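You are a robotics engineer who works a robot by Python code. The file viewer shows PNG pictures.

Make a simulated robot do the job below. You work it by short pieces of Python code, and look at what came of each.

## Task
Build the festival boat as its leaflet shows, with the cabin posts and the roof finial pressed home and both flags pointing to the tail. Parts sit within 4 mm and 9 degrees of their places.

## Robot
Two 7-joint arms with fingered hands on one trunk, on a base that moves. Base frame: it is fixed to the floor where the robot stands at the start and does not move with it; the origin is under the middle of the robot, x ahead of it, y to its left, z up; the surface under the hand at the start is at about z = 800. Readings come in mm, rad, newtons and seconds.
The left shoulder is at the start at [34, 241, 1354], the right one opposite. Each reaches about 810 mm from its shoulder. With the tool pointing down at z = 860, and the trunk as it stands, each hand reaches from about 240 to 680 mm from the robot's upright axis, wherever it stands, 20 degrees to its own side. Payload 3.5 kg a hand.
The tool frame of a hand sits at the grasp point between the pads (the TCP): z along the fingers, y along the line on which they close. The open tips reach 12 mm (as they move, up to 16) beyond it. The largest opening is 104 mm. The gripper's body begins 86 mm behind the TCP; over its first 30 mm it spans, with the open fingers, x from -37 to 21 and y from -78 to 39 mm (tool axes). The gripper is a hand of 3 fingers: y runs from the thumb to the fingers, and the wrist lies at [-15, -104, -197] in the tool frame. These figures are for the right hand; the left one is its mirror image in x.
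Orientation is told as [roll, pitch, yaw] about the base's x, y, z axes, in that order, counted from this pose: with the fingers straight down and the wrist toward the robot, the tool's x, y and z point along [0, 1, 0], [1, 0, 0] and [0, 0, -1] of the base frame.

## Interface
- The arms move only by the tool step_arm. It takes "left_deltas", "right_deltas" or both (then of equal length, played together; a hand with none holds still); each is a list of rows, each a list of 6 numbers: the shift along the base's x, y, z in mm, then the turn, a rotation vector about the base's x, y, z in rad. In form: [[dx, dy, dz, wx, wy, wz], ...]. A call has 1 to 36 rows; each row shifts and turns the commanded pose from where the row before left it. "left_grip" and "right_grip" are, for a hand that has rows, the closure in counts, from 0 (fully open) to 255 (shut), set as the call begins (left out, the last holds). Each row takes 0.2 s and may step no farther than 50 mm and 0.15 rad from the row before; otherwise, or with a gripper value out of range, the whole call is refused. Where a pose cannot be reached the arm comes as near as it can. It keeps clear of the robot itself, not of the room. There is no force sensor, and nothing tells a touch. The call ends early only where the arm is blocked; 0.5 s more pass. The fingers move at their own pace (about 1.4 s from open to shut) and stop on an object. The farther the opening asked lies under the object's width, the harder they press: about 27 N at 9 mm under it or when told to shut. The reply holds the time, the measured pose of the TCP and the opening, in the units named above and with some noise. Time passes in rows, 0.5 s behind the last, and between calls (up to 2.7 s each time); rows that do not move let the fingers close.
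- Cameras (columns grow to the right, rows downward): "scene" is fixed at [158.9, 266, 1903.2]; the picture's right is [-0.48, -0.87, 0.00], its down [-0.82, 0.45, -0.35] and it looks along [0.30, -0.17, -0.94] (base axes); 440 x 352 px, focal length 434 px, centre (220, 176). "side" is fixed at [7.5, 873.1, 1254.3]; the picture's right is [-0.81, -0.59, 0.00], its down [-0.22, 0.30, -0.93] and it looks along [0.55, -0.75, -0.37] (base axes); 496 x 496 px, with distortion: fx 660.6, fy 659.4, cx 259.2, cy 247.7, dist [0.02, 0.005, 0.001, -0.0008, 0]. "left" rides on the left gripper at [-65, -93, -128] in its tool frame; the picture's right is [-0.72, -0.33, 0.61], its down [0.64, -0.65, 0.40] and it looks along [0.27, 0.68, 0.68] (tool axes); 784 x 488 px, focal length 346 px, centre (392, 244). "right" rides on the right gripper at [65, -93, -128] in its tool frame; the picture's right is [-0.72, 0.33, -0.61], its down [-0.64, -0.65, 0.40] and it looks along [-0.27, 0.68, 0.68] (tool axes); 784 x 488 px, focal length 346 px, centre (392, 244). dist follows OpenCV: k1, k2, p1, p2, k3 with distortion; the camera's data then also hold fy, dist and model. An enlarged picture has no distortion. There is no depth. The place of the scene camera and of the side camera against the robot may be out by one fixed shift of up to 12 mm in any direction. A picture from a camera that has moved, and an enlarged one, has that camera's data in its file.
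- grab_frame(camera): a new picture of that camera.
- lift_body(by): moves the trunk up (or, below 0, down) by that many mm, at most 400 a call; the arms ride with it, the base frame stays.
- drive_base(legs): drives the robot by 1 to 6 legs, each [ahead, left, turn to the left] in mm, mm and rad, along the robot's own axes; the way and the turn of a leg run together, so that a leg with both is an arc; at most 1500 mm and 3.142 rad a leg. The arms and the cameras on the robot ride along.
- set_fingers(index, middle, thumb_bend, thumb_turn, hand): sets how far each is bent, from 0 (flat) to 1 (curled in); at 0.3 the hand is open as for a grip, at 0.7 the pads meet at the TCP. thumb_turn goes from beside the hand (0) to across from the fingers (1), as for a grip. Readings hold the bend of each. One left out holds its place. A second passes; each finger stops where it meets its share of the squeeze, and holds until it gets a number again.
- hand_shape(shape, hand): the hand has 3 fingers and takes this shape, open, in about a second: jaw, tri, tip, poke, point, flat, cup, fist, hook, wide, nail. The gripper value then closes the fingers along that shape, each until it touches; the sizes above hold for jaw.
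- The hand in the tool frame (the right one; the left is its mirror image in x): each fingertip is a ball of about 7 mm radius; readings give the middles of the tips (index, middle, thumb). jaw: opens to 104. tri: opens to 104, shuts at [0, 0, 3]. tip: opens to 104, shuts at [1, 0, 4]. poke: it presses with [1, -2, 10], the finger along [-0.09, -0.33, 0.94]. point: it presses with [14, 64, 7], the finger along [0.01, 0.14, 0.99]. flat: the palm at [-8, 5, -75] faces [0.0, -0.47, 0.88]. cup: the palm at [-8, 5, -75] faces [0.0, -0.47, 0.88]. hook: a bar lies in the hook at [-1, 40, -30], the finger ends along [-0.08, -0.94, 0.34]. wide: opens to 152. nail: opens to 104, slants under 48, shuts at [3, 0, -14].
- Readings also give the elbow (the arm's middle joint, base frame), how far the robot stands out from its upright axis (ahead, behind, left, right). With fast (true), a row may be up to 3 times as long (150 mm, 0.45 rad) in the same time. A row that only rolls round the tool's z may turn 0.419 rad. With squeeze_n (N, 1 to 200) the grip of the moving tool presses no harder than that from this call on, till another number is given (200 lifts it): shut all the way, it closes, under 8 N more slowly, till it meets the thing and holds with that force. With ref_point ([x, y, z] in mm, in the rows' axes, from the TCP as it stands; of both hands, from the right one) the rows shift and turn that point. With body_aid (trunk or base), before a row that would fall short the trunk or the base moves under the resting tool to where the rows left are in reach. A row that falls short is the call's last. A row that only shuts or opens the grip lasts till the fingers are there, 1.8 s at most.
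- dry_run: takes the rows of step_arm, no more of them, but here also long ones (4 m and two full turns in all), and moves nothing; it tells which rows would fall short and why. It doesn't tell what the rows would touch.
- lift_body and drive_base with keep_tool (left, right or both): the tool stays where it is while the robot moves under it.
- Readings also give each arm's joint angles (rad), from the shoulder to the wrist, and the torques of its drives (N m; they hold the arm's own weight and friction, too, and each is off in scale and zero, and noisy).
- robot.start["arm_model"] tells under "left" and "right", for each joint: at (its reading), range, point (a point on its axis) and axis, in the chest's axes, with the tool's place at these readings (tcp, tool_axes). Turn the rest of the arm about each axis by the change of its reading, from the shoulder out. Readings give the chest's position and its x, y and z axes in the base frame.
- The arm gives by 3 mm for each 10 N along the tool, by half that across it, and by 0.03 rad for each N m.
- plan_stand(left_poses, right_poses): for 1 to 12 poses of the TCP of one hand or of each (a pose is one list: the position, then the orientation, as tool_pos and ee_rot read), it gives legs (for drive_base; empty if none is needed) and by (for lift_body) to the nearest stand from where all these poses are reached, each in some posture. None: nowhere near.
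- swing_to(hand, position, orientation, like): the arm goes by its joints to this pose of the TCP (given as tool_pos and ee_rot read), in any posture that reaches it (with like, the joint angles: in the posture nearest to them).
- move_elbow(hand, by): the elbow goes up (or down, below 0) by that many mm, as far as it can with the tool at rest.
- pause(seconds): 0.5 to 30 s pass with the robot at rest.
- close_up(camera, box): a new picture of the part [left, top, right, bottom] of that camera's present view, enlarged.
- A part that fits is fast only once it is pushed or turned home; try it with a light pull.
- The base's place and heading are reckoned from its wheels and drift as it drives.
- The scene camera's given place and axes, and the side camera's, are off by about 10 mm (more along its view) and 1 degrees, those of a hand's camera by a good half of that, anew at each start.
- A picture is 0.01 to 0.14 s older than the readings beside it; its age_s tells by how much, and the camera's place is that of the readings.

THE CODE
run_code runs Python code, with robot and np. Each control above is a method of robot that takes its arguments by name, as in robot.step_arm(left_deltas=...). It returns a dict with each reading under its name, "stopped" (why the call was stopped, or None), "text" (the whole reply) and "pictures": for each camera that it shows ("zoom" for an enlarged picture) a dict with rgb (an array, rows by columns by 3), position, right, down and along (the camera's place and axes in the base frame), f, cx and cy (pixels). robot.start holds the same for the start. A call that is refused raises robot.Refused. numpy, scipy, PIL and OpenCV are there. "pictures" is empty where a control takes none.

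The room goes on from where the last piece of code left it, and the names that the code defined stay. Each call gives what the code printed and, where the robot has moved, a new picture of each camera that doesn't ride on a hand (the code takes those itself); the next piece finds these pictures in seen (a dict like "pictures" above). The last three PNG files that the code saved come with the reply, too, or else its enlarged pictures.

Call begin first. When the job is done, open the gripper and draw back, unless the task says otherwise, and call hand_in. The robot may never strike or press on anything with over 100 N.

Request:
begin()

```text
The code runs in /workdir/runs/start0.
time_s: 0.0
left_tool_pos: [450.5, 159.1, 1127.1]
left_ee_rot: [0.001, 0.001, 0.0]
left_gripper_width: 103.7
left_shape: jaw
left_bend: [0.3, 0.3, 0.3, 0.97]
left_fingertips: [[-6.4, 57.6, 2.4], [11.4, 58.2, 3.3], [-0.1, -59.1, 1.6]]
left_joint angles: [0.532, 0.103, -0.307, 2.182, 0.056, -2.004, 0.342]
left_joint torques: [9.87, -1.13, 1.97, 3.84, -0.12, 0.57, -0.03]
left_elbow: [204.3, 263.6, 1102.5]
right_tool_pos: [439.4, -174.8, 1056.9]
right_ee_rot: [-0.001, 0.001, 0.0]
right_gripper_width: 103.4
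right_shape: jaw
right_bend: [0.3, 0.3, 0.3, 0.97]
right_fingertips: [[6.0, 58.1, 3.3], [-10.4, 58.7, 4.1], [0.0, -59.4, 2.5]]
right_joint angles: [0.389, 0.353, -0.433, 2.178, 0.182, -1.752, 0.557]
right_joint torques: [8.48, 1.14, 2.52, 3.52, -0.25, 0.51, 0.07]
right_elbow: [158.3, -333.6, 1091.4]
trunk travel left (down, up): [-448.0, 306.0]
robot x, y, heading: [0.1, -1.6, 0.001]
stands out: [526.0, 240.0, 322.0, 401.0]
chest position: [13.7, 0.1, 1354.1]
chest axes: [[0.9992, 0.0, -0.0396], [0.0, 1.0, 0.0], [0.0396, 0.0, 0.9992]]
at 0 s; pictures: scene, side
```

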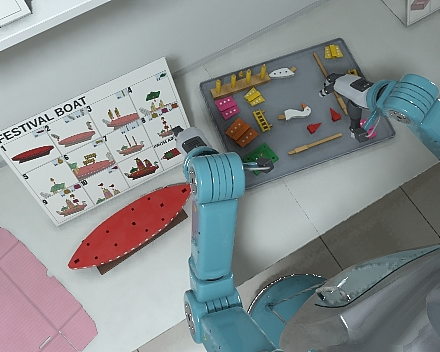

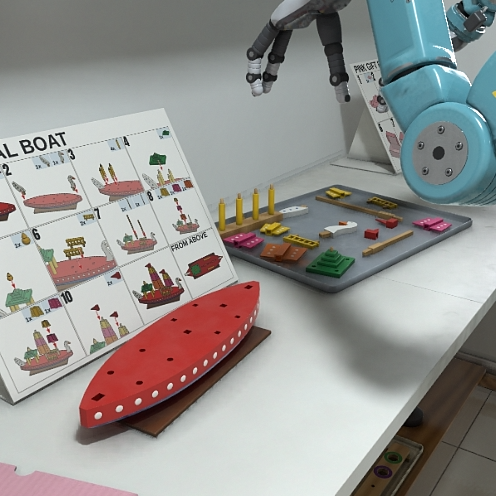

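```python
import json
from PIL import Image
print(robot.start.keys())
print(robot.start['arm_model'])
def save(p,name):
    Image.fromarray(p['rgb']).save(name)
a=robot.close_up(camera='scene',box=[0,50,200,230])
print(a['text'])
print({k:v for k,v in a['pictures']['zoom'].items() if k!='rgb'}, a['pictures']['zoom']['rgb'].shape)
save(a['pictures']['zoom'],'a.png')
b=robot.grab_frame(camera='left'); save(b['pictures']['left'],'b.png')
c=robot.grab_frame(camera='right'); save(c['pictures']['right'],'c.png')
print(b['text'])
```

```text
dict_keys(['stopped', 'text', 'time_s', 'left_tool_pos', 'left_ee_rot', 'left_gripper_width', 'left_shape', 'left_bend', 'left_fingertips', 'left_joint angles', 'left_joint torques', 'left_elbow', 'right_tool_pos', 'right_ee_rot', 'right_gripper_width', 'right_shape', 'right_bend', 'right_fingertips', 'right_joint angles', 'right_joint torques', 'right_elbow', 'trunk travel left (down, up)', 'robot x, y, heading', 'stands out', 'chest position', 'chest axes', 'pictures', 'arm_model'])
{'left': {'at': [0.53267, 0.1021, -0.30683, 2.18096, 0.05533, -2.00399, 0.34226], 'range': [[-1.15192, 2.96706], [-0.40143, 2.56563], [-2.56563, 2.56563], [0.03491, 2.51327], [-2.86234, 2.86234], [-2.00713, 2.00713], [-3.00197, 3.00197]], 'point': [[20.0, 173.5, 0.0], [20.0, 240.5, 0.0], [65.7, 249.7, -77.5], [196.4, 262.6, -245.3], [257.4, 233.0, -180.8], [332.4, 175.3, -16.8], [367.2, 175.3, -59.4]], 'axis': [[0.0, -1.0, 0.0], [0.8614, 0.0, 0.5079], [-0.5053, -0.102, 0.8569], [-0.2108, -0.9483, -0.2371], [-0.3962, 0.3046, -0.8661], [-0.2599, -0.942, -0.2124], [-0.6329, 0.0, 0.7742]], 'slides': [False, False, False, False, False, False, False], 'tcp': [444.6, 160.2, -209.8], 'tool_axes': [[0.0001, 1.0, 0.0], [0.9992, -0.0001, 0.0395], [0.0395, 0.0, -0.9992]]},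 'right': {'at': [0.38834, 0.35186, -0.43319, 2.17869, 0.18064, -1.75318, 0.55711], 'range': [[-1.15192, 2.96706], [-0.40143, 2.56563], [-2.56563, 2.56563], [0.03491, 2.51327], [-2.86234, 2.86234], [-2.00713, 2.00713], [-3.00197, 3.00197]], 'point': [[20.0, -173.5, 0.0], [20.0, -240.5, 0.0], [52.2, -271.7, -78.6], [152.9, -333.2, -256.0], [223.3, -288.5, -213.5], [324.0, -190.0, -87.0], [358.7, -189.9, -129.6]], 'axis': [[0.0, -1.0, 0.0], [-0.9255, 0.0, -0.3787], [0.3555, -0.3447, -0.8688], [0.27, -0.852, 0.4485], [0.5315, 0.5203, 0.6684], [0.4099, -0.8485, 0.3346], [0.6326, 0.0003, -0.7745]], 'slides': [False, False, False, False, False, False, False], 'tcp': [436.0, -174.8, -280.0], 'tool_axes': [[-0.0005, 1.0, -0.0001], [0.9992, 0.0005, 0.0391], [0.0391, -0.0001, -0.9992]]}}
1.96 times; it has an f, cx and cy of its own
{'position': array([ 158.9,  266. , 1903.2]), 'right': array([-0.4847, -0.8747,  0.    ]), 'down': array([-0.8207,  0.4548, -0.3459]), 'along': array([ 0.3026, -0.1677, -0.9383]), 'f': 849.2, 'cx': 430.2, 'cy': 246.4, 'age_s': 0.08} (352, 440, 3)
taken
at 0 s; pictures: a.png, b.png, c.png
```

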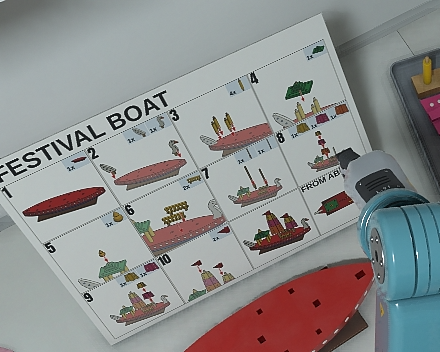

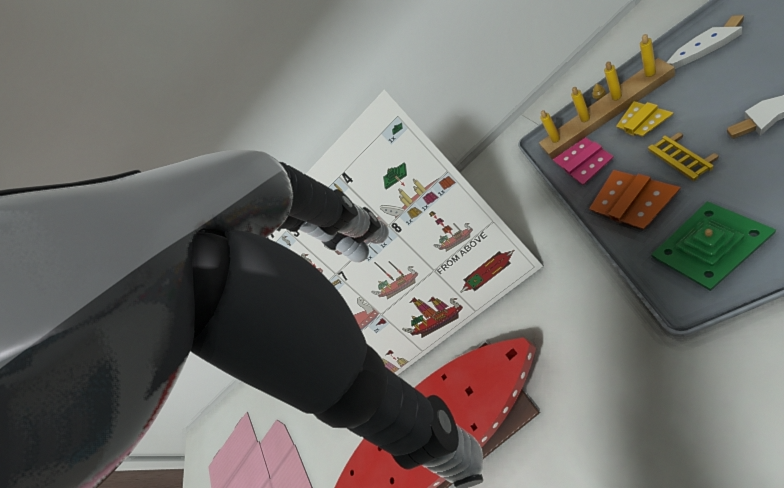

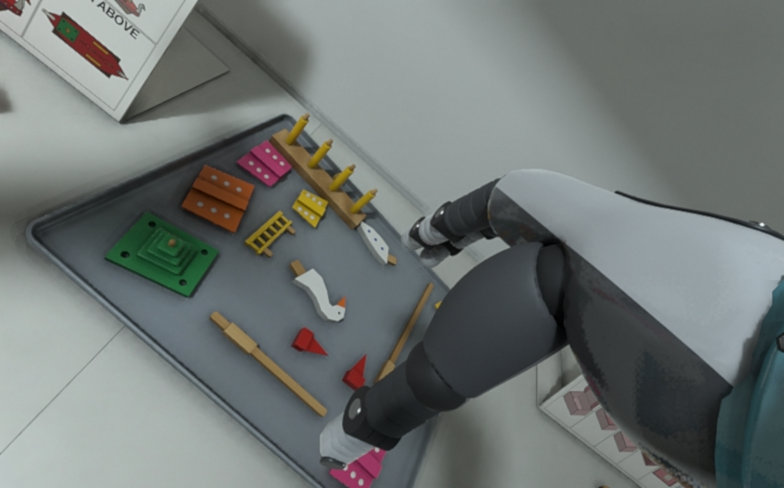

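```python
def zoom(cam,box,name=None):
    a=robot.close_up(camera=cam,box=box)['pictures']['zoom']
    if name: save(a,name)
    return a
def mosaic(ims,cols,name,scale=1):
    h=max(i.shape[0] for i in ims); w=max(i.shape[1] for i in ims)
    rows=(len(ims)+cols-1)//cols
    M=np.zeros((rows*h,cols*w,3),np.uint8)
    for k,i in enumerate(ims):
        M[k//cols*h:k//cols*h+i.shape[0],k%cols*w:k%cols*w+i.shape[1]]=i
    im=Image.fromarray(M)
    if scale!=1: im=im.resize((int(M.shape[1]*scale),int(M.shape[0]*scale)),Image.LANCZOS)
    im.save(name)
ims=[zoom('side',b)['rgb'] for b in [[0,140,83,223],[60,130,143,213],[115,120,198,203],[20,205,103,288],[85,190,168,273],[135,170,218,253]]]
mosaic(ims,3,'a.png')
ims=[zoom('side',b)['rgb'] for b in [[0,215,83,298],[0,290,83,373],[60,270,143,353],[110,245,193,328],[160,220,243,303]]]
mosaic(ims,3,'b.png')
```

```text
at 0 s; pictures: a.png, b.png
```

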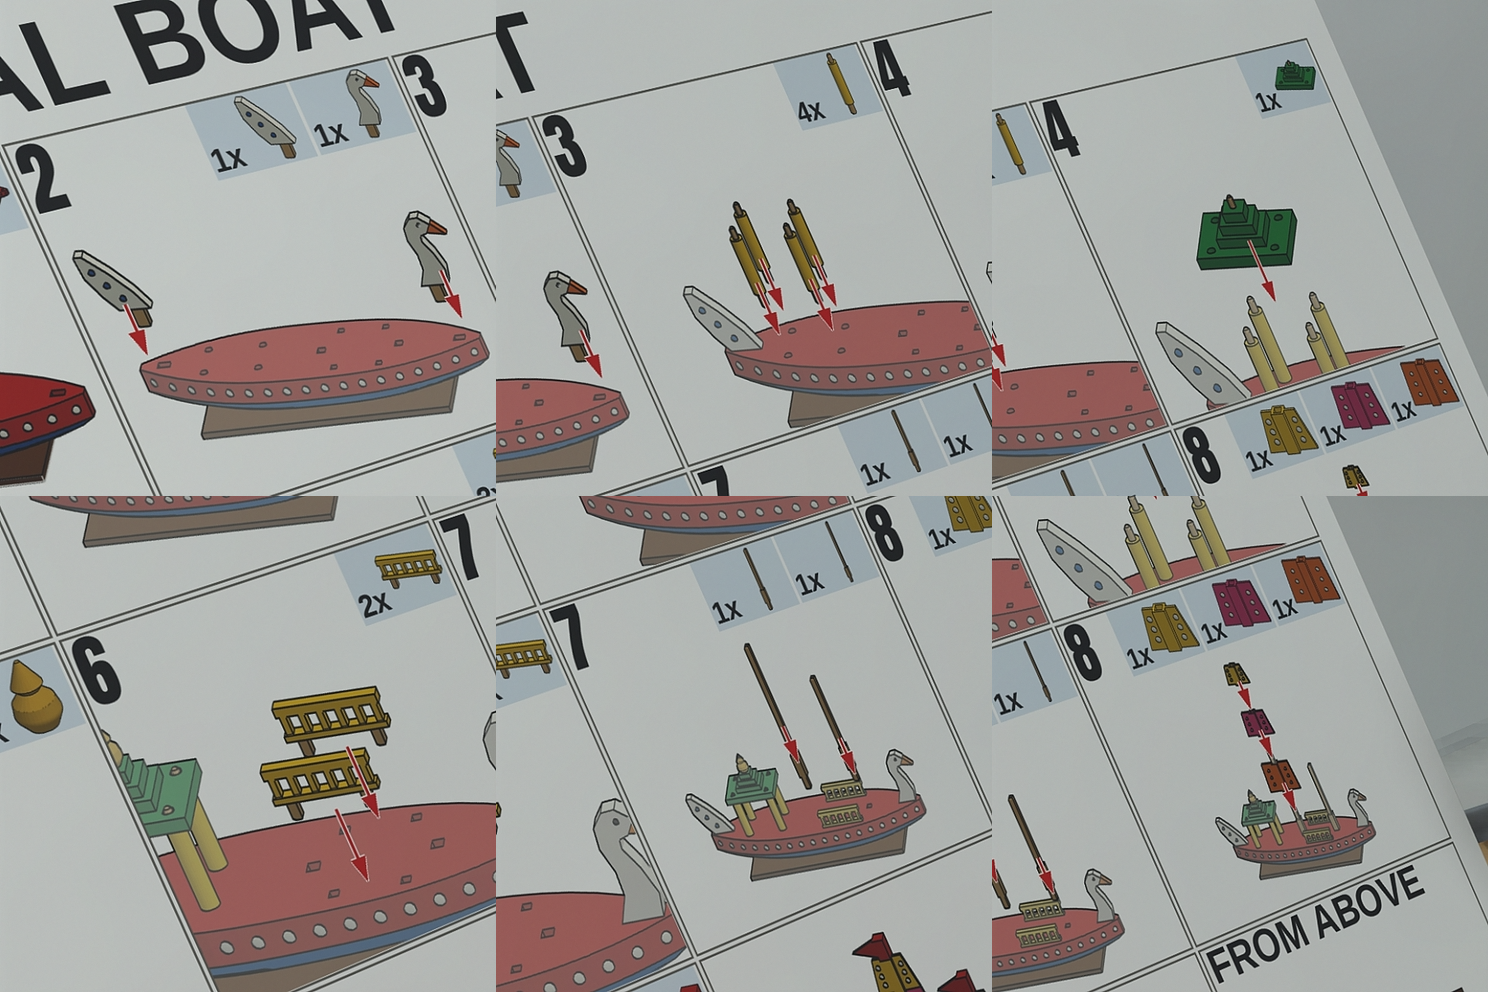

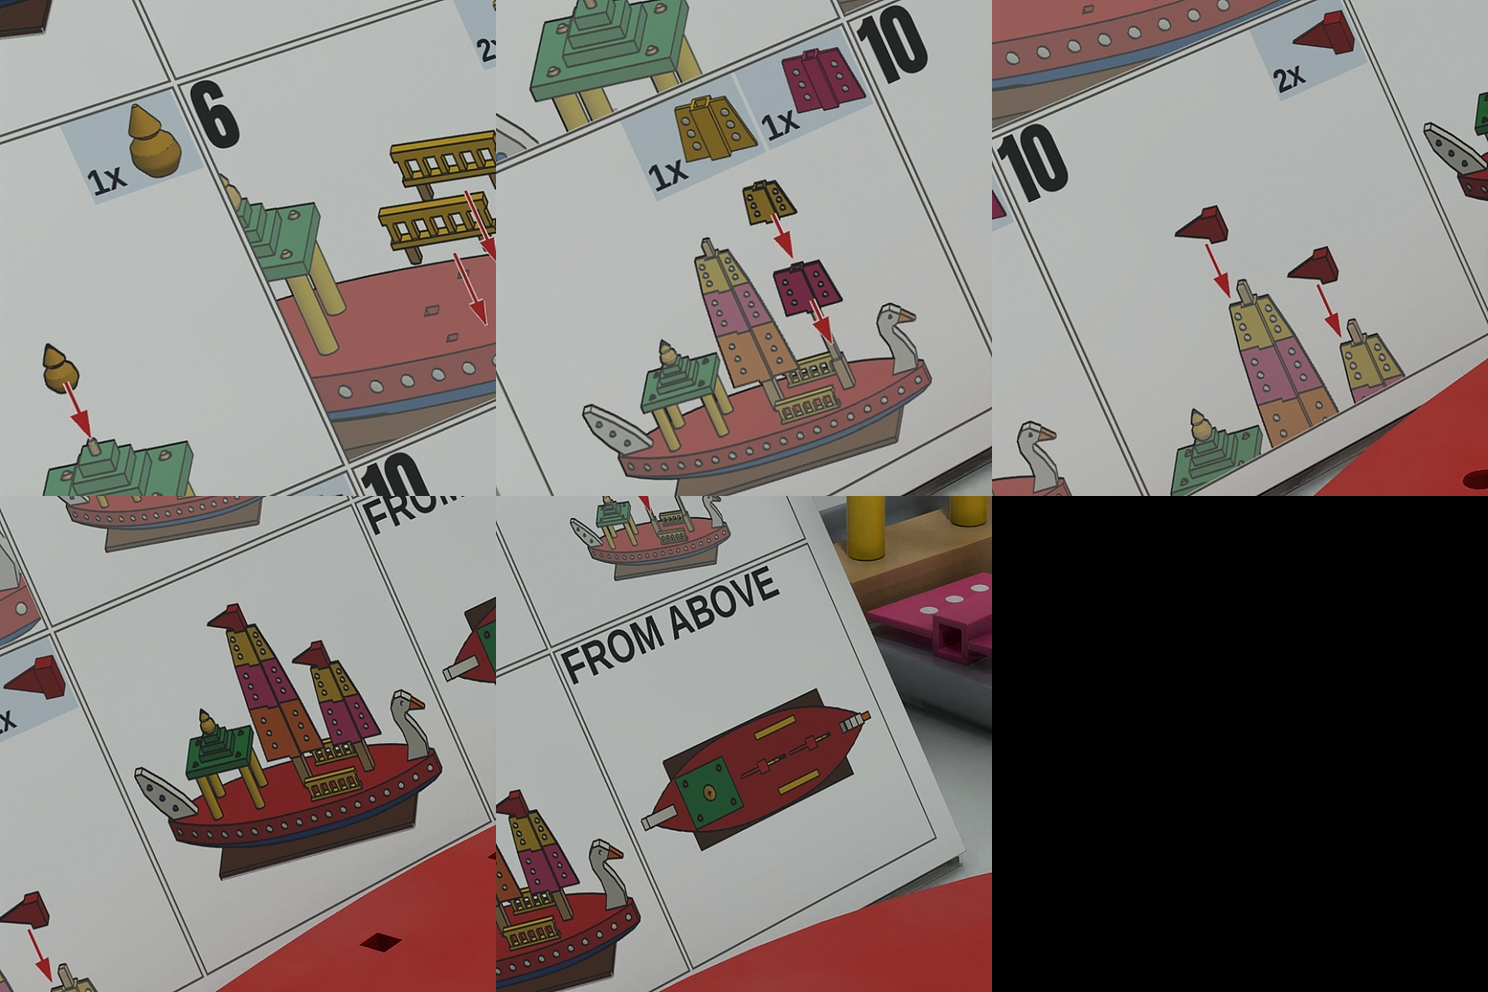

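```python
ims=[zoom('side',b)['rgb'] for b in [[205,175,288,258],[255,210,338,293],[290,215,373,298],[275,170,358,253],[320,175,403,258],[390,185,473,268]]]
mosaic(ims,3,'a.png')
ims=[zoom('scene',b)['rgb'] for b in [[205,55,285,119],[205,95,285,159],[225,130,305,194],[265,55,345,119],[270,100,350,164],[310,35,390,99],[320,85,400,149],[60,175,200,287]]]
mosaic(ims,3,'b.png')
a=zoom('side',[70,250,280,460],'c.png')
```

```text
at 0 s; pictures: a.png, b.png, c.png
```

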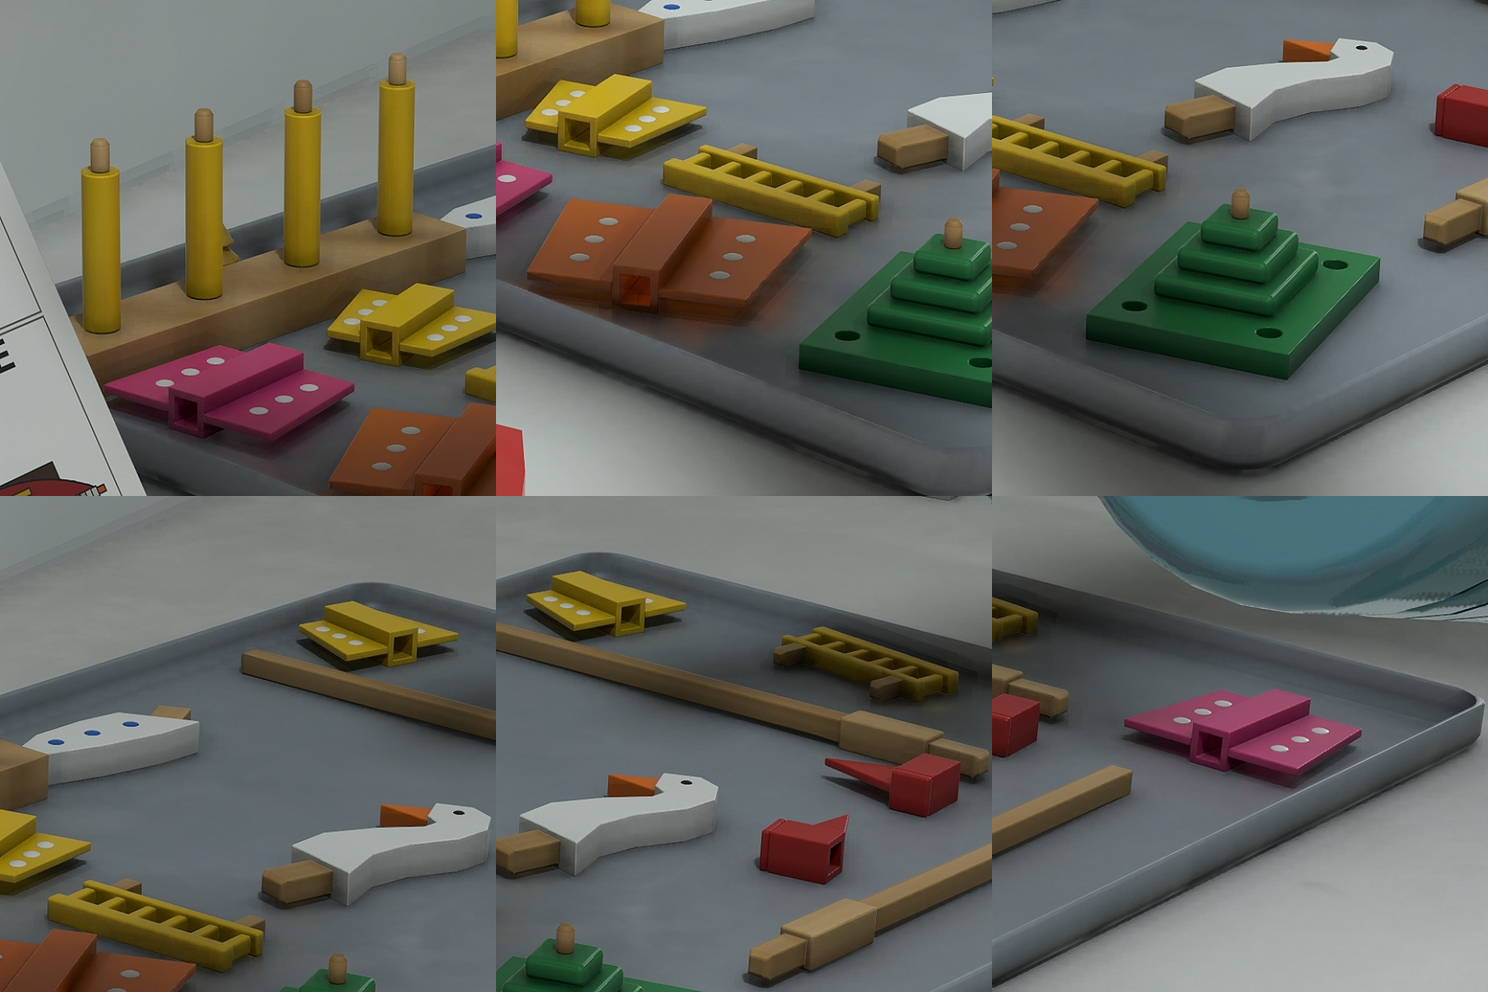

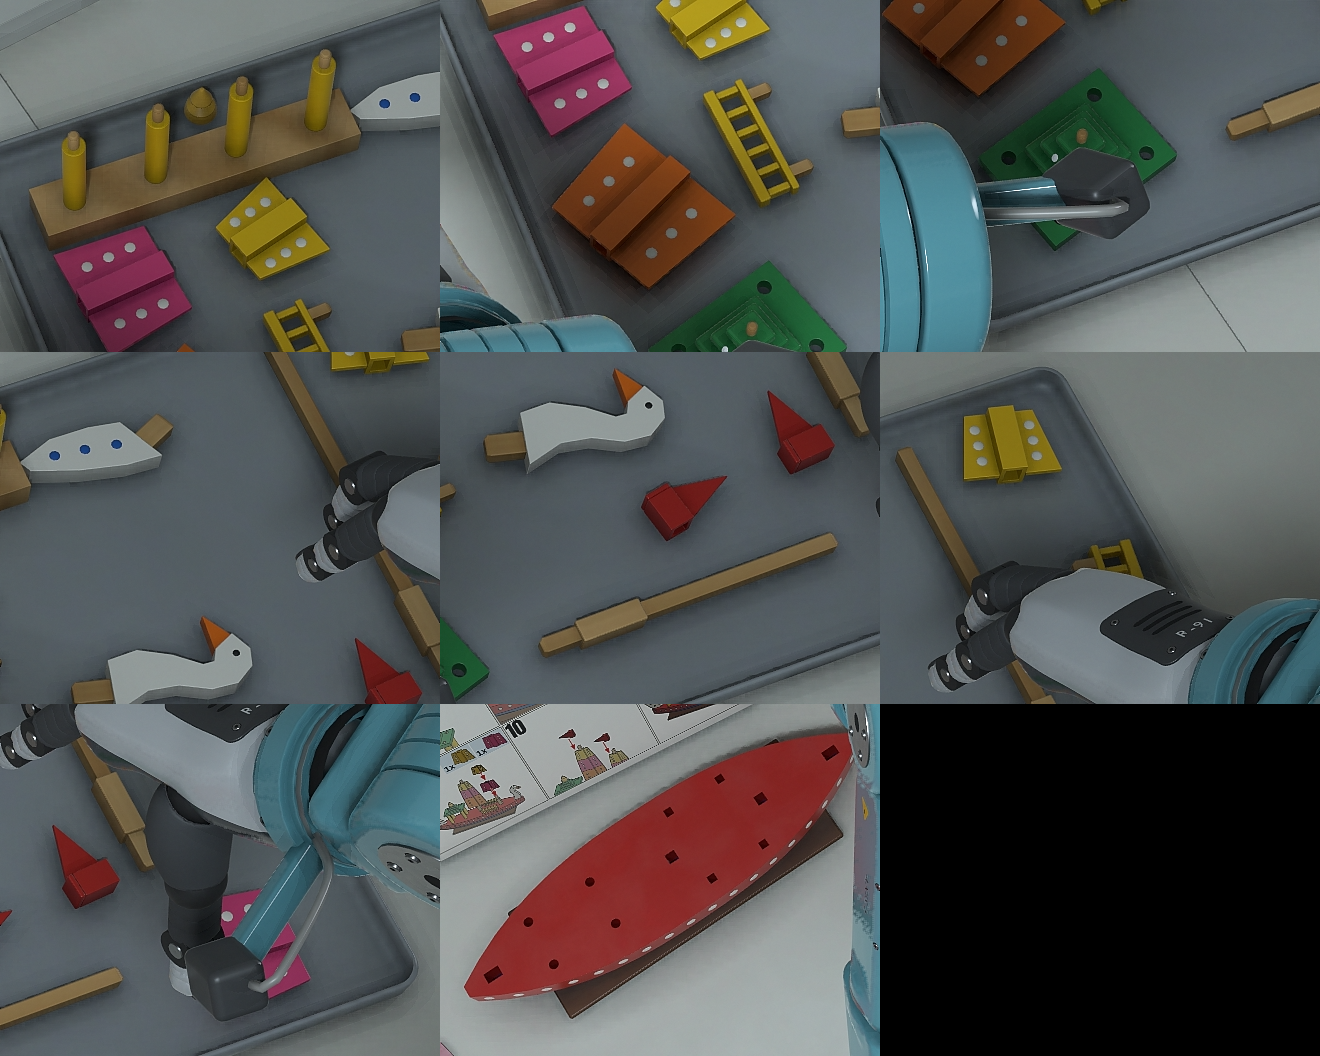

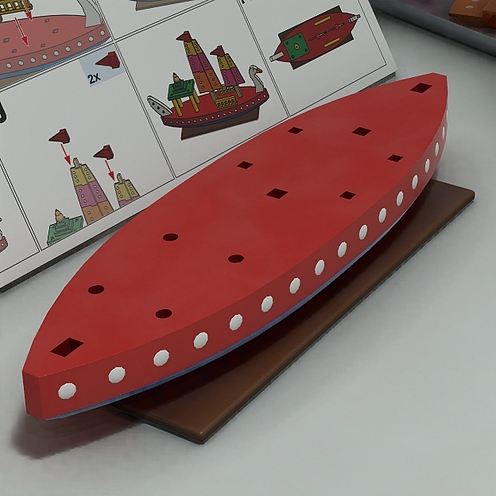

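```python
import time, cv2
from scipy.spatial.transform import Rotation as Rot
from scipy.optimize import least_squares
np.set_printoptions(precision=2,suppress=True,linewidth=150)
def ray0(p,u,v):
    d=np.array(p['along'])+np.array(p['right'])*(u-p['cx'])/p['f']+np.array(p['down'])*(v-p['cy'])/p.get('fy',p['f'])
    return np.array(p['position'],float),d/np.linalg.norm(d)
def tri(rays):
    A=np.zeros((3,3));b=np.zeros(3)
    for o,d in rays:
        P=np.eye(3)-np.outer(d,d);A+=P;b+=P@o
    X=np.linalg.solve(A,b)
    return X,[float(np.linalg.norm(np.cross(X-o,d))) for o,d in rays]
def onz(r,z):
    o,d=r; return o+d*(z-o[2])/d[2]
s1=zoom('scene',[60,175,200,287]); s2=zoom('side',[70,250,280,460])
print({k:v for k,v in s2.items() if k!='rgb'})
pts={'tail':((53,271),(67,347)),'p1':((88,218),(96,289)),'p2':((114,260),(163,314)),'p3':((150,178),(170,237)),'p4':((176,219),(236,258)),'m1':((231,153),(276,193)),'m2':((320,94),(360,131)),'head':((390,48),(421,88))}
for k,(a,b) in pts.items():
    print(k,tri([ray0(s1,*a),ray0(s2,*b)]))
sc=robot.start['pictures']['scene']
for k,uv in {'roof':(262,157),'post1':(218,93),'post4':(262,79),'swan':(295,113),'tailp':(281,73),'ysail2':(333,52),'pink2':(365,128),'trayc1':(200,85),'trayc2':(340,38),'trayc3':(395,134),'leafL':(57,226),'leafR':(190,160)}.items():
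    print(k,onz(ray0(sc,*uv),805))
```

```text
{'position': array([   7.5,  873.1, 1254.3]), 'right': array([-0.81, -0.59,  0.  ]), 'down': array([-0.22,  0.3 , -0.93]), 'along': array([ 0.55, -0.75, -0.37]), 'f': 1562.0, 'cx': 446.5, 'cy': -5.4, 'age_s': 0.101}
tail (array([483.29, 492.68, 847.05]), [9.705206109707905, 9.705206109708248])
p1 (array([508.37, 452.87, 847.25]), [9.787793958908317, 9.787793958908402])
p2 (array([468.75, 448.  , 846.23]), [9.71692655629892, 9.716926556298825])
p3 (array([514.71, 397.64, 846.82]), [10.184351896172599, 10.184351896172506])
p4 (array([474.77, 392.64, 846.72]), [9.773910920455696, 9.773910920455753])
m1 (array([502.07, 332.64, 847.05]), [10.006089086442636, 10.006089086442701])
m2 (array([512.21, 249.09, 846.58]), [10.40824180728498, 10.408241807285068])
head (array([519.66, 181.38, 846.09]), [10.221602367632533, 10.221602367632537])
roof [505.82 -57.79 805.  ]
post1 [740.21 -49.52 805.  ]
post4 [ 718.85 -185.33  805.  ]
swan [ 576.79 -209.73  805.  ]
tailp [ 709.32 -244.99  805.  ]
ysail2 [ 696.28 -420.93  805.  ]
pink2 [ 441.33 -356.27  805.  ]
trayc1 [789.14 -16.49 805.  ]
trayc2 [ 728.23 -468.31  805.  ]
trayc3 [ 385.45 -418.69  805.  ]
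leafL [596.81 505.09 805.  ]
leafR [593.55 118.83 805.  ]
at 0 s; pictures: 031_zoom.png, 032_zoom.png
```

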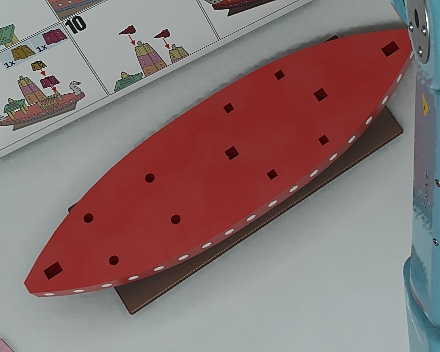

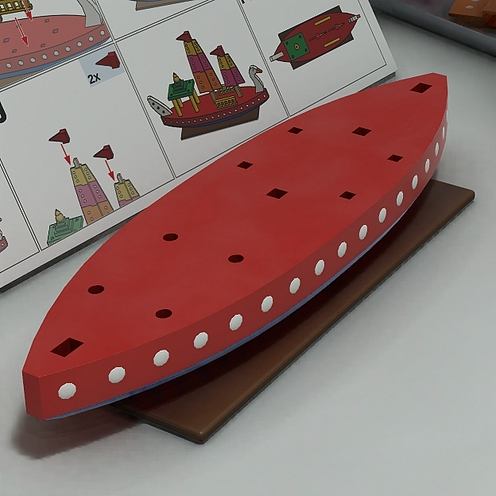

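```python
sc=robot.grab_frame(camera='scene')['pictures']['scene']
Image.fromarray(sc['rgb']).resize((1320,1056),Image.LANCZOS).save('a.png')
sd=robot.grab_frame(camera='side')['pictures']['side']
print({k:v for k,v in sd.items() if k!='rgb'})
ims=[zoom('side',[235,0,365,130])['rgb'],zoom('right',[290,150,790,488])['rgb']]
mosaic(ims,2,'b.png')
print([m for m in dir(robot) if not m.startswith('_')])
```

```text
{'position': array([   7.5,  873.1, 1254.3]), 'right': array([-0.81, -0.59,  0.  ]), 'down': array([-0.22,  0.3 , -0.93]), 'along': array([ 0.55, -0.75, -0.37]), 'f': 660.6, 'cx': 259.2, 'cy': 247.7, 'fy': 659.4, 'dist': array([ 0.02,  0.01,  0.  , -0.  ,  0.  ]), 'model': 'radial', 'age_s': 0.101}
Traceback (most recent call last):
  File "code5", line 6, in <module>
    ims=[zoom('side',[235,0,365,130])['rgb'],zoom('right',[290,150,790,488])['rgb']]
                                             ~~~~^^^^^^^^^^^^^^^^^^^^^^^^^^^
  File "code2", line 3, in zoom
    a=robot.close_up(camera=cam,box=box)['pictures']['zoom']
      ~~~~~~~~~~~~~~^^^^^^^^^^^^^^^^^^^^
Refused: 790 is not a number from 0 to 784
at 0 s; pictures: a.png
```

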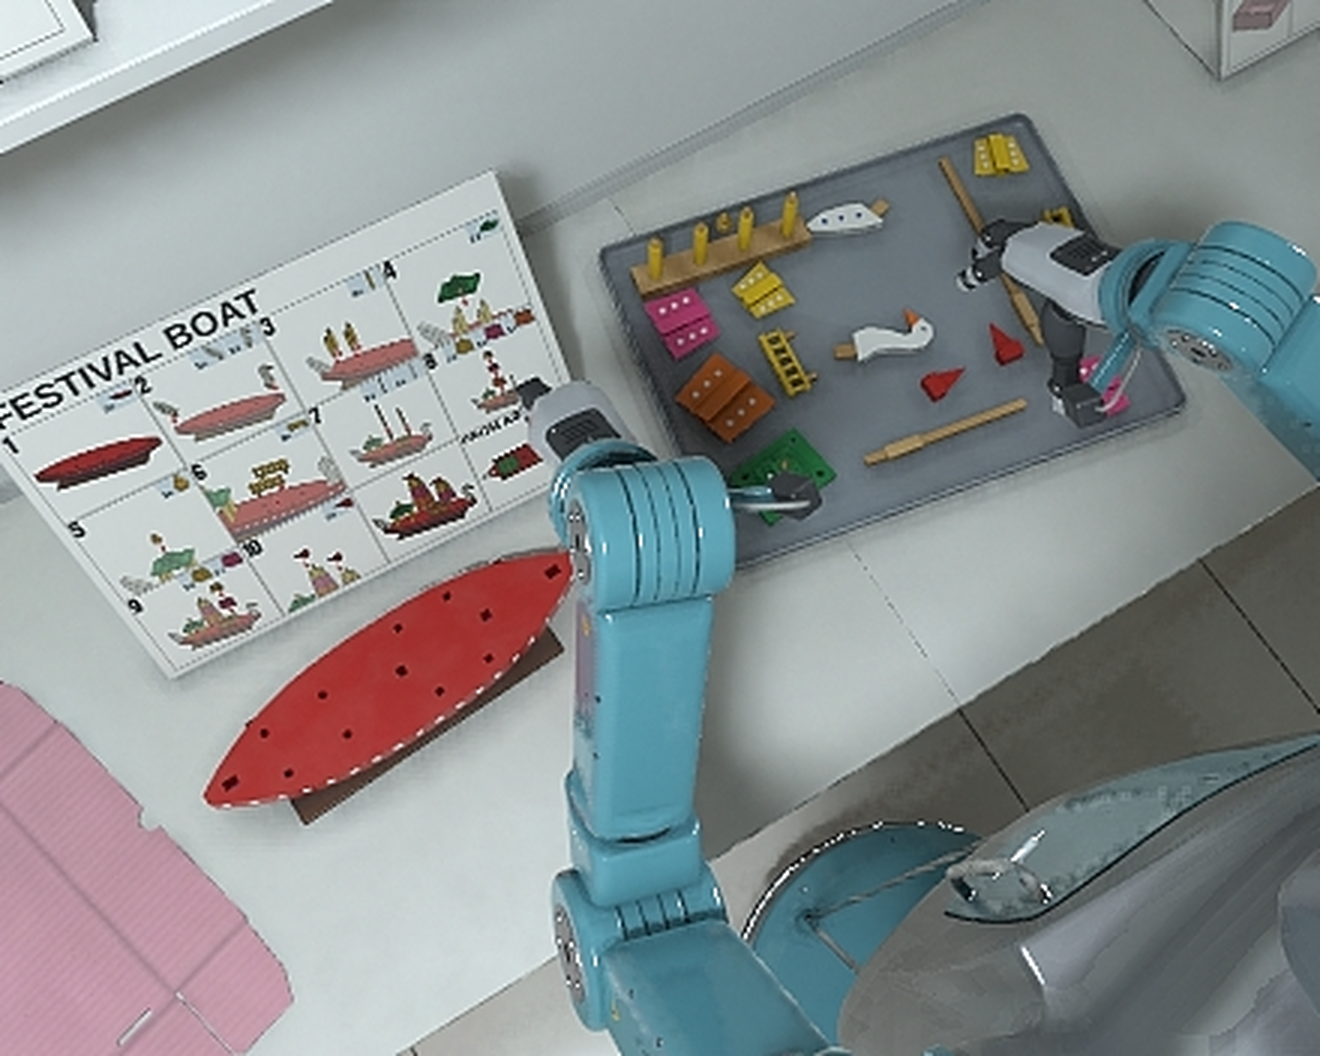

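```python
for k,uv in {'e1':(400,1052),'e2':(960,710),'e3':(1310,490),'wall1':(530,215),'wall2':(960,0),'pink':(290,1000),'pink2':(240,915),'leaf2':(1222,78)}.items():
    print(k,onz(ray0(sc,uv[0]/3,uv[1]/3),800))
print(tri([ray0(sc,495/3,171/3),ray0(sd,163,108)]))
ims=[zoom('side',[235,0,365,130])['rgb'],zoom('right',[284,150,784,488])['rgb']]
mosaic(ims,2,'b.png')
print([m for m in dir(robot) if not m.startswith('_')])
r=robot.dry_run(left_deltas=[[0,150,-100,0,0,0]])
print(r)
r=robot.dry_run(right_deltas=[[300,120,-180,0,0,0]])
print(r)
```

```text
e1 [229.81 460.3  800.  ]
e2 [244.27 -75.68 800.  ]
e3 [ 259.6  -467.72  800.  ]
wall1 [865.97  21.31 800.  ]
wall2 [ 882.62 -498.95  800.  ]
pink [307.15 520.6  800.  ]
pink2 [386.82 530.24 800.  ]
leaf2 [ 666.8 -679.9  800. ]
(array([ 756.22,   91.75, 1064.14]), [12.028169644819483, 12.0281696448194])
['Refused', 'start']
{'stopped': None, 'text': 'every row is in reach\nleft fingertips at the last pose, as now bent (base frame): [[508.0, 304.0, 1024.0], [509.0, 321.0, 1023.0], [391.0, 310.0, 1025.0]]', 'every row is in reach': '', 'left fingertips at the last pose, as now bent (base frame)': [[508.0, 304.0, 1024.0], [509.0, 321.0, 1023.0], [391.0, 310.0, 1025.0]], 'pictures': {}}
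{'stopped': None, 'text': 'right hand would fall short: row 1 (row 1: the arm is stretched; short by 103.0 mm and 0.0 rad; the last pose is in reach with the trunk moved by -200.0 mm; with body_aid the robot looks for a place from which the rows are in reach)\nright fingertips at the last pose, as now bent (base frame): [[797.0, -49.0, 874.0], [798.0, -66.0, 873.0], [680.0, -55.0, 875.0]]', 'right hand would fall short': 'row 1 (row 1: the arm is stretched; short by 103.0 mm and 0.0 rad; the last pose is in reach with the trunk moved by -200.0 mm; with body_aid the robot looks for a place from which the rows are in reach)', 'right fingertips at the last pose, as now bent (base frame)': [[797.0, -49.0, 874.0], [798.0, -66.0, 873.0], [680.0, -55.0, 875.0]], 'pictures': {}}
at 0 s; pictures: scene, side, b.png
```

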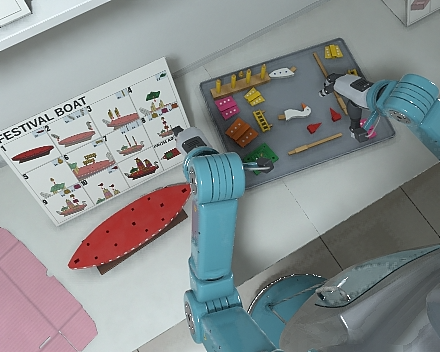

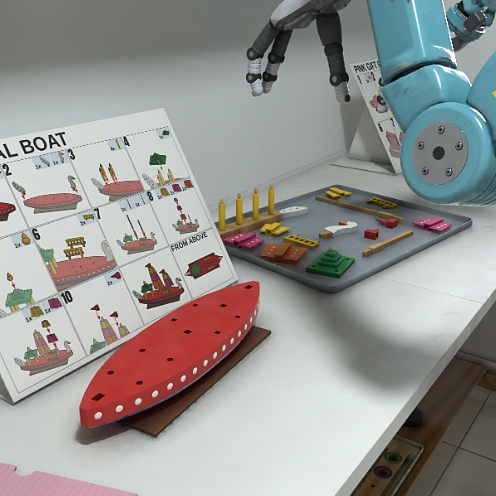

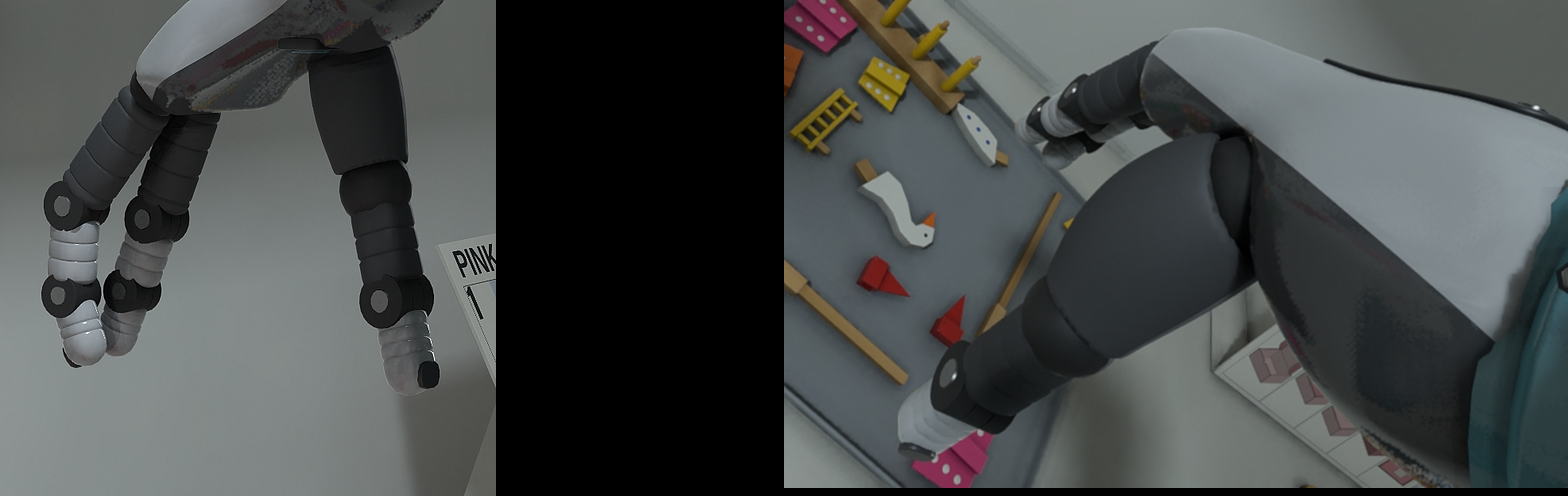

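```python
R0=np.array([[0,1,0],[1,0,0],[0,0,-1.]]).T
def e2R(e): return Rot.from_euler('xyz',e).as_matrix()@R0
def R2e(R): return Rot.from_matrix(R@R0.T).as_euler('xyz')
def rv(v): return Rot.from_rotvec(v).as_matrix()
def Rz(deg): return rv([0,0,np.radians(deg)])
def Ry(deg): return rv([0,np.radians(deg),0])
def Rx(deg): return rv([np.radians(deg),0,0])
def unit(v): v=np.array(v,float); return v/np.linalg.norm(v)
def Rzy(z,y):
    z=unit(z); y=np.array(y,float); y=unit(y-z*(y@z)); return np.column_stack([np.cross(y,z),y,z])
S=dict(robot.start)
def upd(r):
    for k,v in r.items():
        if k!='pictures': S[k]=v
    if r.get('stopped'): print('STOPPED:',r['stopped'])
    return r
def pose(h): return np.array(S[h+'_tool_pos'],float),e2R(S[h+'_ee_rot'])
AM=robot.start['arm_model']
def fk(h,q,full=False):
    m=AM[h]; R=np.eye(3); t=np.zeros(3); pts=[];axs=[]
    for i in range(7):
        p=R@np.array(m['point'][i])+t; a=R@unit(m['axis'][i]); pts.append(p);axs.append(a)
        Ri=rv(a*(q[i]-m['at'][i])); R=Ri@R; t=Ri@(t-p)+p
    P=R@np.array(m['tcp'])+t; Rt=R@np.array(m['tool_axes']).T
    return (P,Rt,pts,axs) if full else (P,Rt)
def chest(): return np.array(S['chest position'],float),np.array(S['chest axes'],float).T
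for h in ['left','right']:
    c,C=chest(); P,Rt=fk(h,S[h+'_joint angles']); print(C@P+c,pose(h)[0]); print(C@Rt)
L=[]
for i in range(8):
    r=upd(robot.pause(seconds=0.5)); L.append(r['left_tool_pos']+[x*1000 for x in r['left_ee_rot']]+r['right_tool_pos'])
print(np.array(L)); print(r['text'])
for i in range(3):
    p=robot.grab_frame(camera='left'); print(p.keys()); p=p['pictures']['left']; print(repr(p['position']),p['right'].tolist(),p['along'].tolist())
```

```text
[ 449.4   160.45 1126.75] [ 450.5  159.1 1127.1]
[[ 0.  1. -0.]
 [ 1. -0.  0.]
 [ 0. -0. -1.]]
[ 438.58 -174.94 1057.14] [ 439.4 -174.8 1056.9]
[[-0.  1. -0.]
 [ 1.  0. -0.]
 [-0. -0. -1.]]
[[ 450.5  159.1 1127.1    1.     1.     0.   439.4 -174.8 1056.9]
 [ 450.5  159.1 1127.1    1.     1.     0.   439.4 -174.8 1056.9]
 [ 450.5  159.1 1127.1    1.     1.     0.   439.4 -174.8 1056.9]
 [ 450.5  159.1 1127.1    1.     1.     0.   439.4 -174.8 1056.9]
 [ 450.5  159.1 1127.1    1.     1.     0.   439.4 -174.8 1056.9]
 [ 450.5  159.1 1127.1    1.     1.     0.   439.4 -174.8 1056.9]
 [ 450.5  159.1 1127.1    1.     1.     0.   439.4 -174.8 1056.9]
 [ 450.5  159.1 1127.1    1.     1.     0.   439.4 -174.8 1056.9]]
time_s: 4.1
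left_tool_pos: [450.5, 159.1, 1127.1]
left_ee_rot: [0.001, 0.001, 0.0]
left_gripper_width: 103.7
left_shape: jaw
left_bend: [0.3, 0.3, 0.3, 0.97]
left_fingertips: [[-6.4, 57.6, 2.4], [11.4, 58.2, 3.3], [-0.1, -59.1, 1.6]]
left_joint angles: [0.532, 0.103, -0.307, 2.182, 0.056, -2.004, 0.342]
left_joint torques: [10.0, -0.64, 2.26, 3.97, -0.03, 0.63, -0.02]
left_elbow: [204.3, 263.6, 1102.5]
right_tool_pos: [439.4, -174.8, 1056.9]
right_ee_rot: [-0.001, 0.001, 0.0]
right_gripper_width: 103.4
right_shape: jaw
right_bend: [0.3, 0.3, 0.3, 0.97]
right_fingertips: [[6.0, 58.1, 3.3], [-10.4, 58.7, 4.1], [0.0, -59.4, 2.5]]
right_joint angles: [0.389, 0.353, -0.433, 2.178, 0.182, -1.752, 0.557]
right_joint torques: [8.59, 1.08, 2.42, 3.63, -0.19, 0.53, 0.05]
right_elbow: [158.3, -333.6, 1091.4]
trunk travel left (down, up): [-448.0, 306.0]
robot x, y, heading: [0.1, -1.6, 0.001]
stands out: [526.0, 240.0, 322.0, 401.0]
chest position: [13.7, 0.1, 1354.1]
chest axes: [[0.9992, 0.0, -0.0396], [0.0, 1.0, 0.0], [0.0396, 0.0, 0.9992]]
dict_keys(['stopped', 'text', 'taken', 'pictures'])
array([ 357.4,   94.2, 1255.5]) [-0.3261, -0.7195, -0.6132] [0.6833, 0.2689, -0.6788]
dict_keys(['stopped', 'text', 'taken', 'pictures'])
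array([ 357.4,   94.2, 1255.5]) [-0.3261, -0.7195, -0.6132] [0.6833, 0.2689, -0.6788]
dict_keys(['stopped', 'text', 'taken', 'pictures'])
array([ 357.4,   94.2, 1255.5]) [-0.3261, -0.7195, -0.6132] [0.6833, 0.2689, -0.6788]
at 4 s; pictures: scene, side
```

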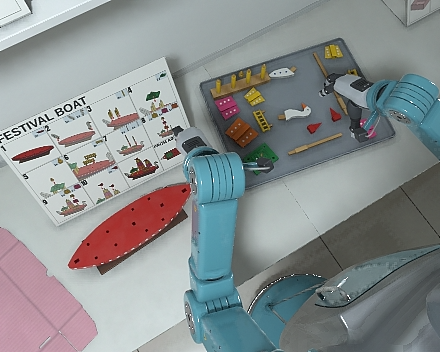

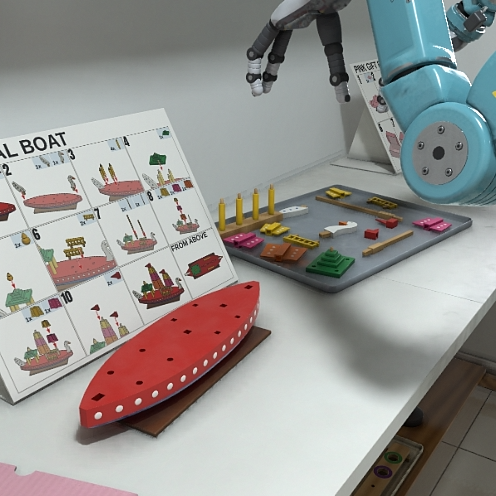

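```python
CAL={c:np.zeros(6) for c in ['scene','side','left','right']}
SIZE={'scene':(440,352),'side':(496,496),'left':(784,488),'right':(784,488)}
def orth(M):
    U,_,Vt=np.linalg.svd(M); return U@Vt
def campose(p,cal=None):
    C=orth(np.column_stack([p['right'],p['down'],p['along']])); o=np.array(p['position'],float)
    c=CAL[p['cam']] if cal is None else cal
    return o+C@c[:3], C@rv(c[3:])
def proj(p,X,cal=None):
    o,C=campose(p,cal); Y=(np.asarray(X,float)-o)@C
    return np.stack([p['cx']+p['f']*Y[...,0]/Y[...,2],p['cy']+p['f']*Y[...,1]/Y[...,2]],-1)
def ray(p,u,v):
    o,C=campose(p); return o,unit(C@np.array([(u-p['cx'])/p['f'],(v-p['cy'])/p['f'],1]))
def frame(cam):
    p=robot.grab_frame(camera=cam)['pictures'][cam]; p['cam']=cam; return p
def zoom(cam,box,name=None):
    a=robot.close_up(camera=cam,box=[int(round(x)) for x in box])['pictures']['zoom']; a['cam']=cam
    if name: save(a,name)
    return a
def look(cam,X,size=60,fr=None):
    fr=fr or frame(cam); W,H=SIZE[cam]
    o,C=campose(fr); d=(np.asarray(X)-o)@C[:,2]
    if d<10: return None
    u,v=proj(fr,X)
    if not(0<u<W and 0<v<H): return None
    h=min(H,max(H/6,size*fr['f']/d)); w=h*W/H
    l=min(max(u-w/2,0),W-w); t=min(max(v-h/2,0),H-h)
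    return zoom(cam,[l,t,l+w,t+h])
def rows_for(p0,Ra,p1,Rb,step=35,astep=0.11,ease=True):
    d=np.array(p1,float)-p0; w=Rot.from_matrix(Rb@Ra.T).as_rotvec()
    n=max(1,int(np.ceil(max(np.linalg.norm(d)/step,np.linalg.norm(w)/astep))))
    wt=np.ones(n)
    if ease and n>=3: wt=np.r_[0.4,np.ones(n-1),0.45,0.15]
    wt=wt/wt.sum()
    return [list(map(float,np.r_[d*k,w*k])) for k in wt]
def play(h,rows,**kw):
    for i in range(0,len(rows),36):
        r=upd(robot.step_arm(**{h+'_deltas':rows[i:i+36]},**kw))
        if r['stopped']: break
    return r
def reach(h,rows):
    r=robot.dry_run(**{h+'_deltas':rows}); return 'every row is in reach' in r['text'], r['text'].split('\n')[0]
def go(h,p=None,R=None,step=35,astep=0.11,check=True,verbose=False,**kw):
    p0,Ra=pose(h); p=p0 if p is None else np.array(p,float); R=Ra if R is None else R
    rows=rows_for(p0,Ra,p,R,step,astep)
    if check:
        ok,t=reach(h,rows if len(rows)<=36 else [list(np.sum(rows,0))])
        if not ok: raise RuntimeError(t)
    r=play(h,rows,**kw)
    p1,R1=pose(h); e=p1-p; a=Rot.from_matrix(R1@R.T).as_rotvec()
    if verbose or np.linalg.norm(e)>2 or np.linalg.norm(a)>0.015: print(h,'err',e,np.degrees(a),'deg')
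    if r['stopped']: raise RuntimeError(r['stopped'])
    return r
def st(h=None):
    for h in ([h] if h else ['left','right']):
        print(h,S[h+'_tool_pos'],S[h+'_ee_rot'],'w',S[h+'_gripper_width'],'q',S[h+'_joint angles'],'elb',S[h+'_elbow'])
    print('chest',S['chest position'],S['chest axes'][0],'base',S['robot x, y, heading'])
r=go('left',[430,420,1020],R0,verbose=True); st()
f=frame('left'); save(f,'a.png')
```

```text
left err [0.6 0.  1.9] [ 0.06  0.06 -0.  ] deg
left [430.6, 420.0, 1021.9] [0.001, 0.001, 0.0] w 103.7 q [0.073, 0.586, 0.279, 1.934, 0.646, -1.414, -0.019] elb [66.8, 413.3, 1108.3]
right [439.4, -174.8, 1056.9] [-0.001, 0.001, 0.0] w 103.4 q [0.387, 0.353, -0.433, 2.178, 0.18, -1.752, 0.557] elb [157.8, -331.4, 1093.6]
chest [13.7, 0.1, 1354.5] [0.9992, 0.0, -0.0395] base [0.1, -1.6, 0.001]
at 7 s; pictures: scene, side, a.png
```

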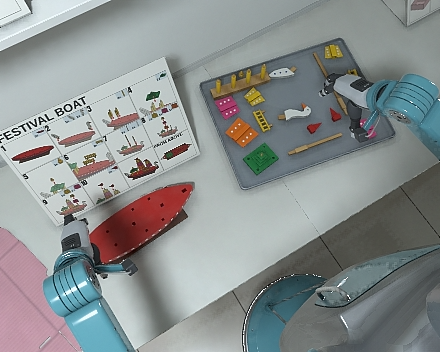

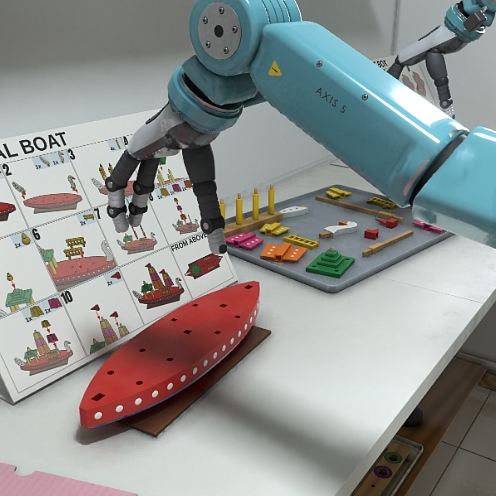

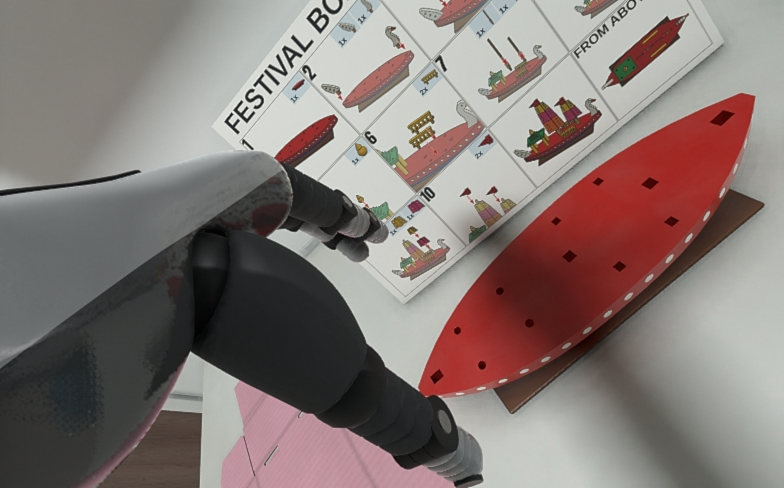

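```python
from PIL import ImageDraw
from scipy import ndimage as ndi
hp={'tail':(436,376),'p1':(458,330),'p2':(482,365),'p3':(500,291),'p4':(529,323),'m1':(570,256),'r1':(556,221),'r2':(598,182),'r3':(620,266),'r4':(671,221),'m2':(650,183),'head':(722,118)}
HO={k:onz(ray(f,*v),847) for k,v in hp.items()}
for k in HO: print(k,HO[k])
def hole_px(p,X,rad=14):
    o,C=campose(p); d=(X-o)@C[:,2]; s=p['f']/d
    u,v=proj(p,X); H,W=p['rgb'].shape[:2]; r=int(rad*s*1.3)
    if not(8*s<u<W-8*s and 8*s<v<H-8*s): return None
    x0,x1,y0,y1=max(0,int(u-r)),min(W,int(u+r)),max(0,int(v-r)),min(H,int(v+r))
    im=p['rgb'][y0:y1,x0:x1].astype(float)
    Rr=ndi.gaussian_filter(im[...,0],0.8); red=(im[...,0]>1.6*im[...,1])&(im[...,0]>35)
    if red.mean()<0.35: return None
    bg=ndi.grey_closing(Rr,size=(int(16*s)|1,)*2)
    rat=Rr/np.maximum(bg,1)
    m=rat<0.72
    lab,n=ndi.label(m); best=None
    for i in range(1,n+1):
        mm=ndi.binary_fill_holes(lab==i); A=mm.sum()/s/s
        if A<10 or A>260: continue
        ring=ndi.binary_dilation(mm,iterations=max(3,int(1.6*s)))&~ndi.binary_dilation(mm,iterations=2)
        if red[ring].mean()<0.97: continue
        if mm[0].any() or mm[-1].any() or mm[:,0].any() or mm[:,-1].any(): continue
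        cy,cx=ndi.center_of_mass(mm); c=np.array([cx+x0+0.5,cy+y0+0.5]); e=np.linalg.norm(c-[u,v])/s
        if e<rad and (best is None or e<best[0]): best=(e,c,A)
    return None if best is None else best[1]
def lite(p): return {k:v for k,v in p.items() if k!='rgb'}
def see_holes(cam,keys=None,rad=14,keep=False):
    fr=frame(cam); out=[];ims=[]
    for k in (keys or HO):
        p=look(cam,HO[k],50,fr)
        if p is None: continue
        c=hole_px(p,HO[k],rad)
        if c is not None: out.append((lite(p),k,c))
        if keep:
            im=Image.fromarray(p['rgb']); d=ImageDraw.Draw(im)
            if c is not None: d.line([c[0]-8,c[1],c[0]+8,c[1]],fill='cyan'); d.line([c[0],c[1]-8,c[0],c[1]+8],fill='cyan')
            ims.append(np.array(im))
    return (out,ims) if keep else out
t=time.time()
o,ims=see_holes('left',keep=True); print(len(o),time.time()-t); mosaic(ims,4,'a.png',0.5)
OBS=[o]
```

```text
tail [468.5  495.92 847.  ]
p1 [492.88 454.09 847.  ]
p2 [452.35 450.33 847.  ]
p3 [499.1  398.94 847.  ]
p4 [458.86 394.88 847.  ]
m1 [485.76 332.45 847.  ]
r1 [521.44 319.36 847.  ]
r2 [526.5  270.91 847.  ]
r3 [454.41 311.35 847.  ]
r4 [460.23 263.03 847.  ]
m2 [495.52 248.31 847.  ]
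head [502.97 180.42 847.  ]
12 10.15169095993042
at 7 s; pictures: a.png
```

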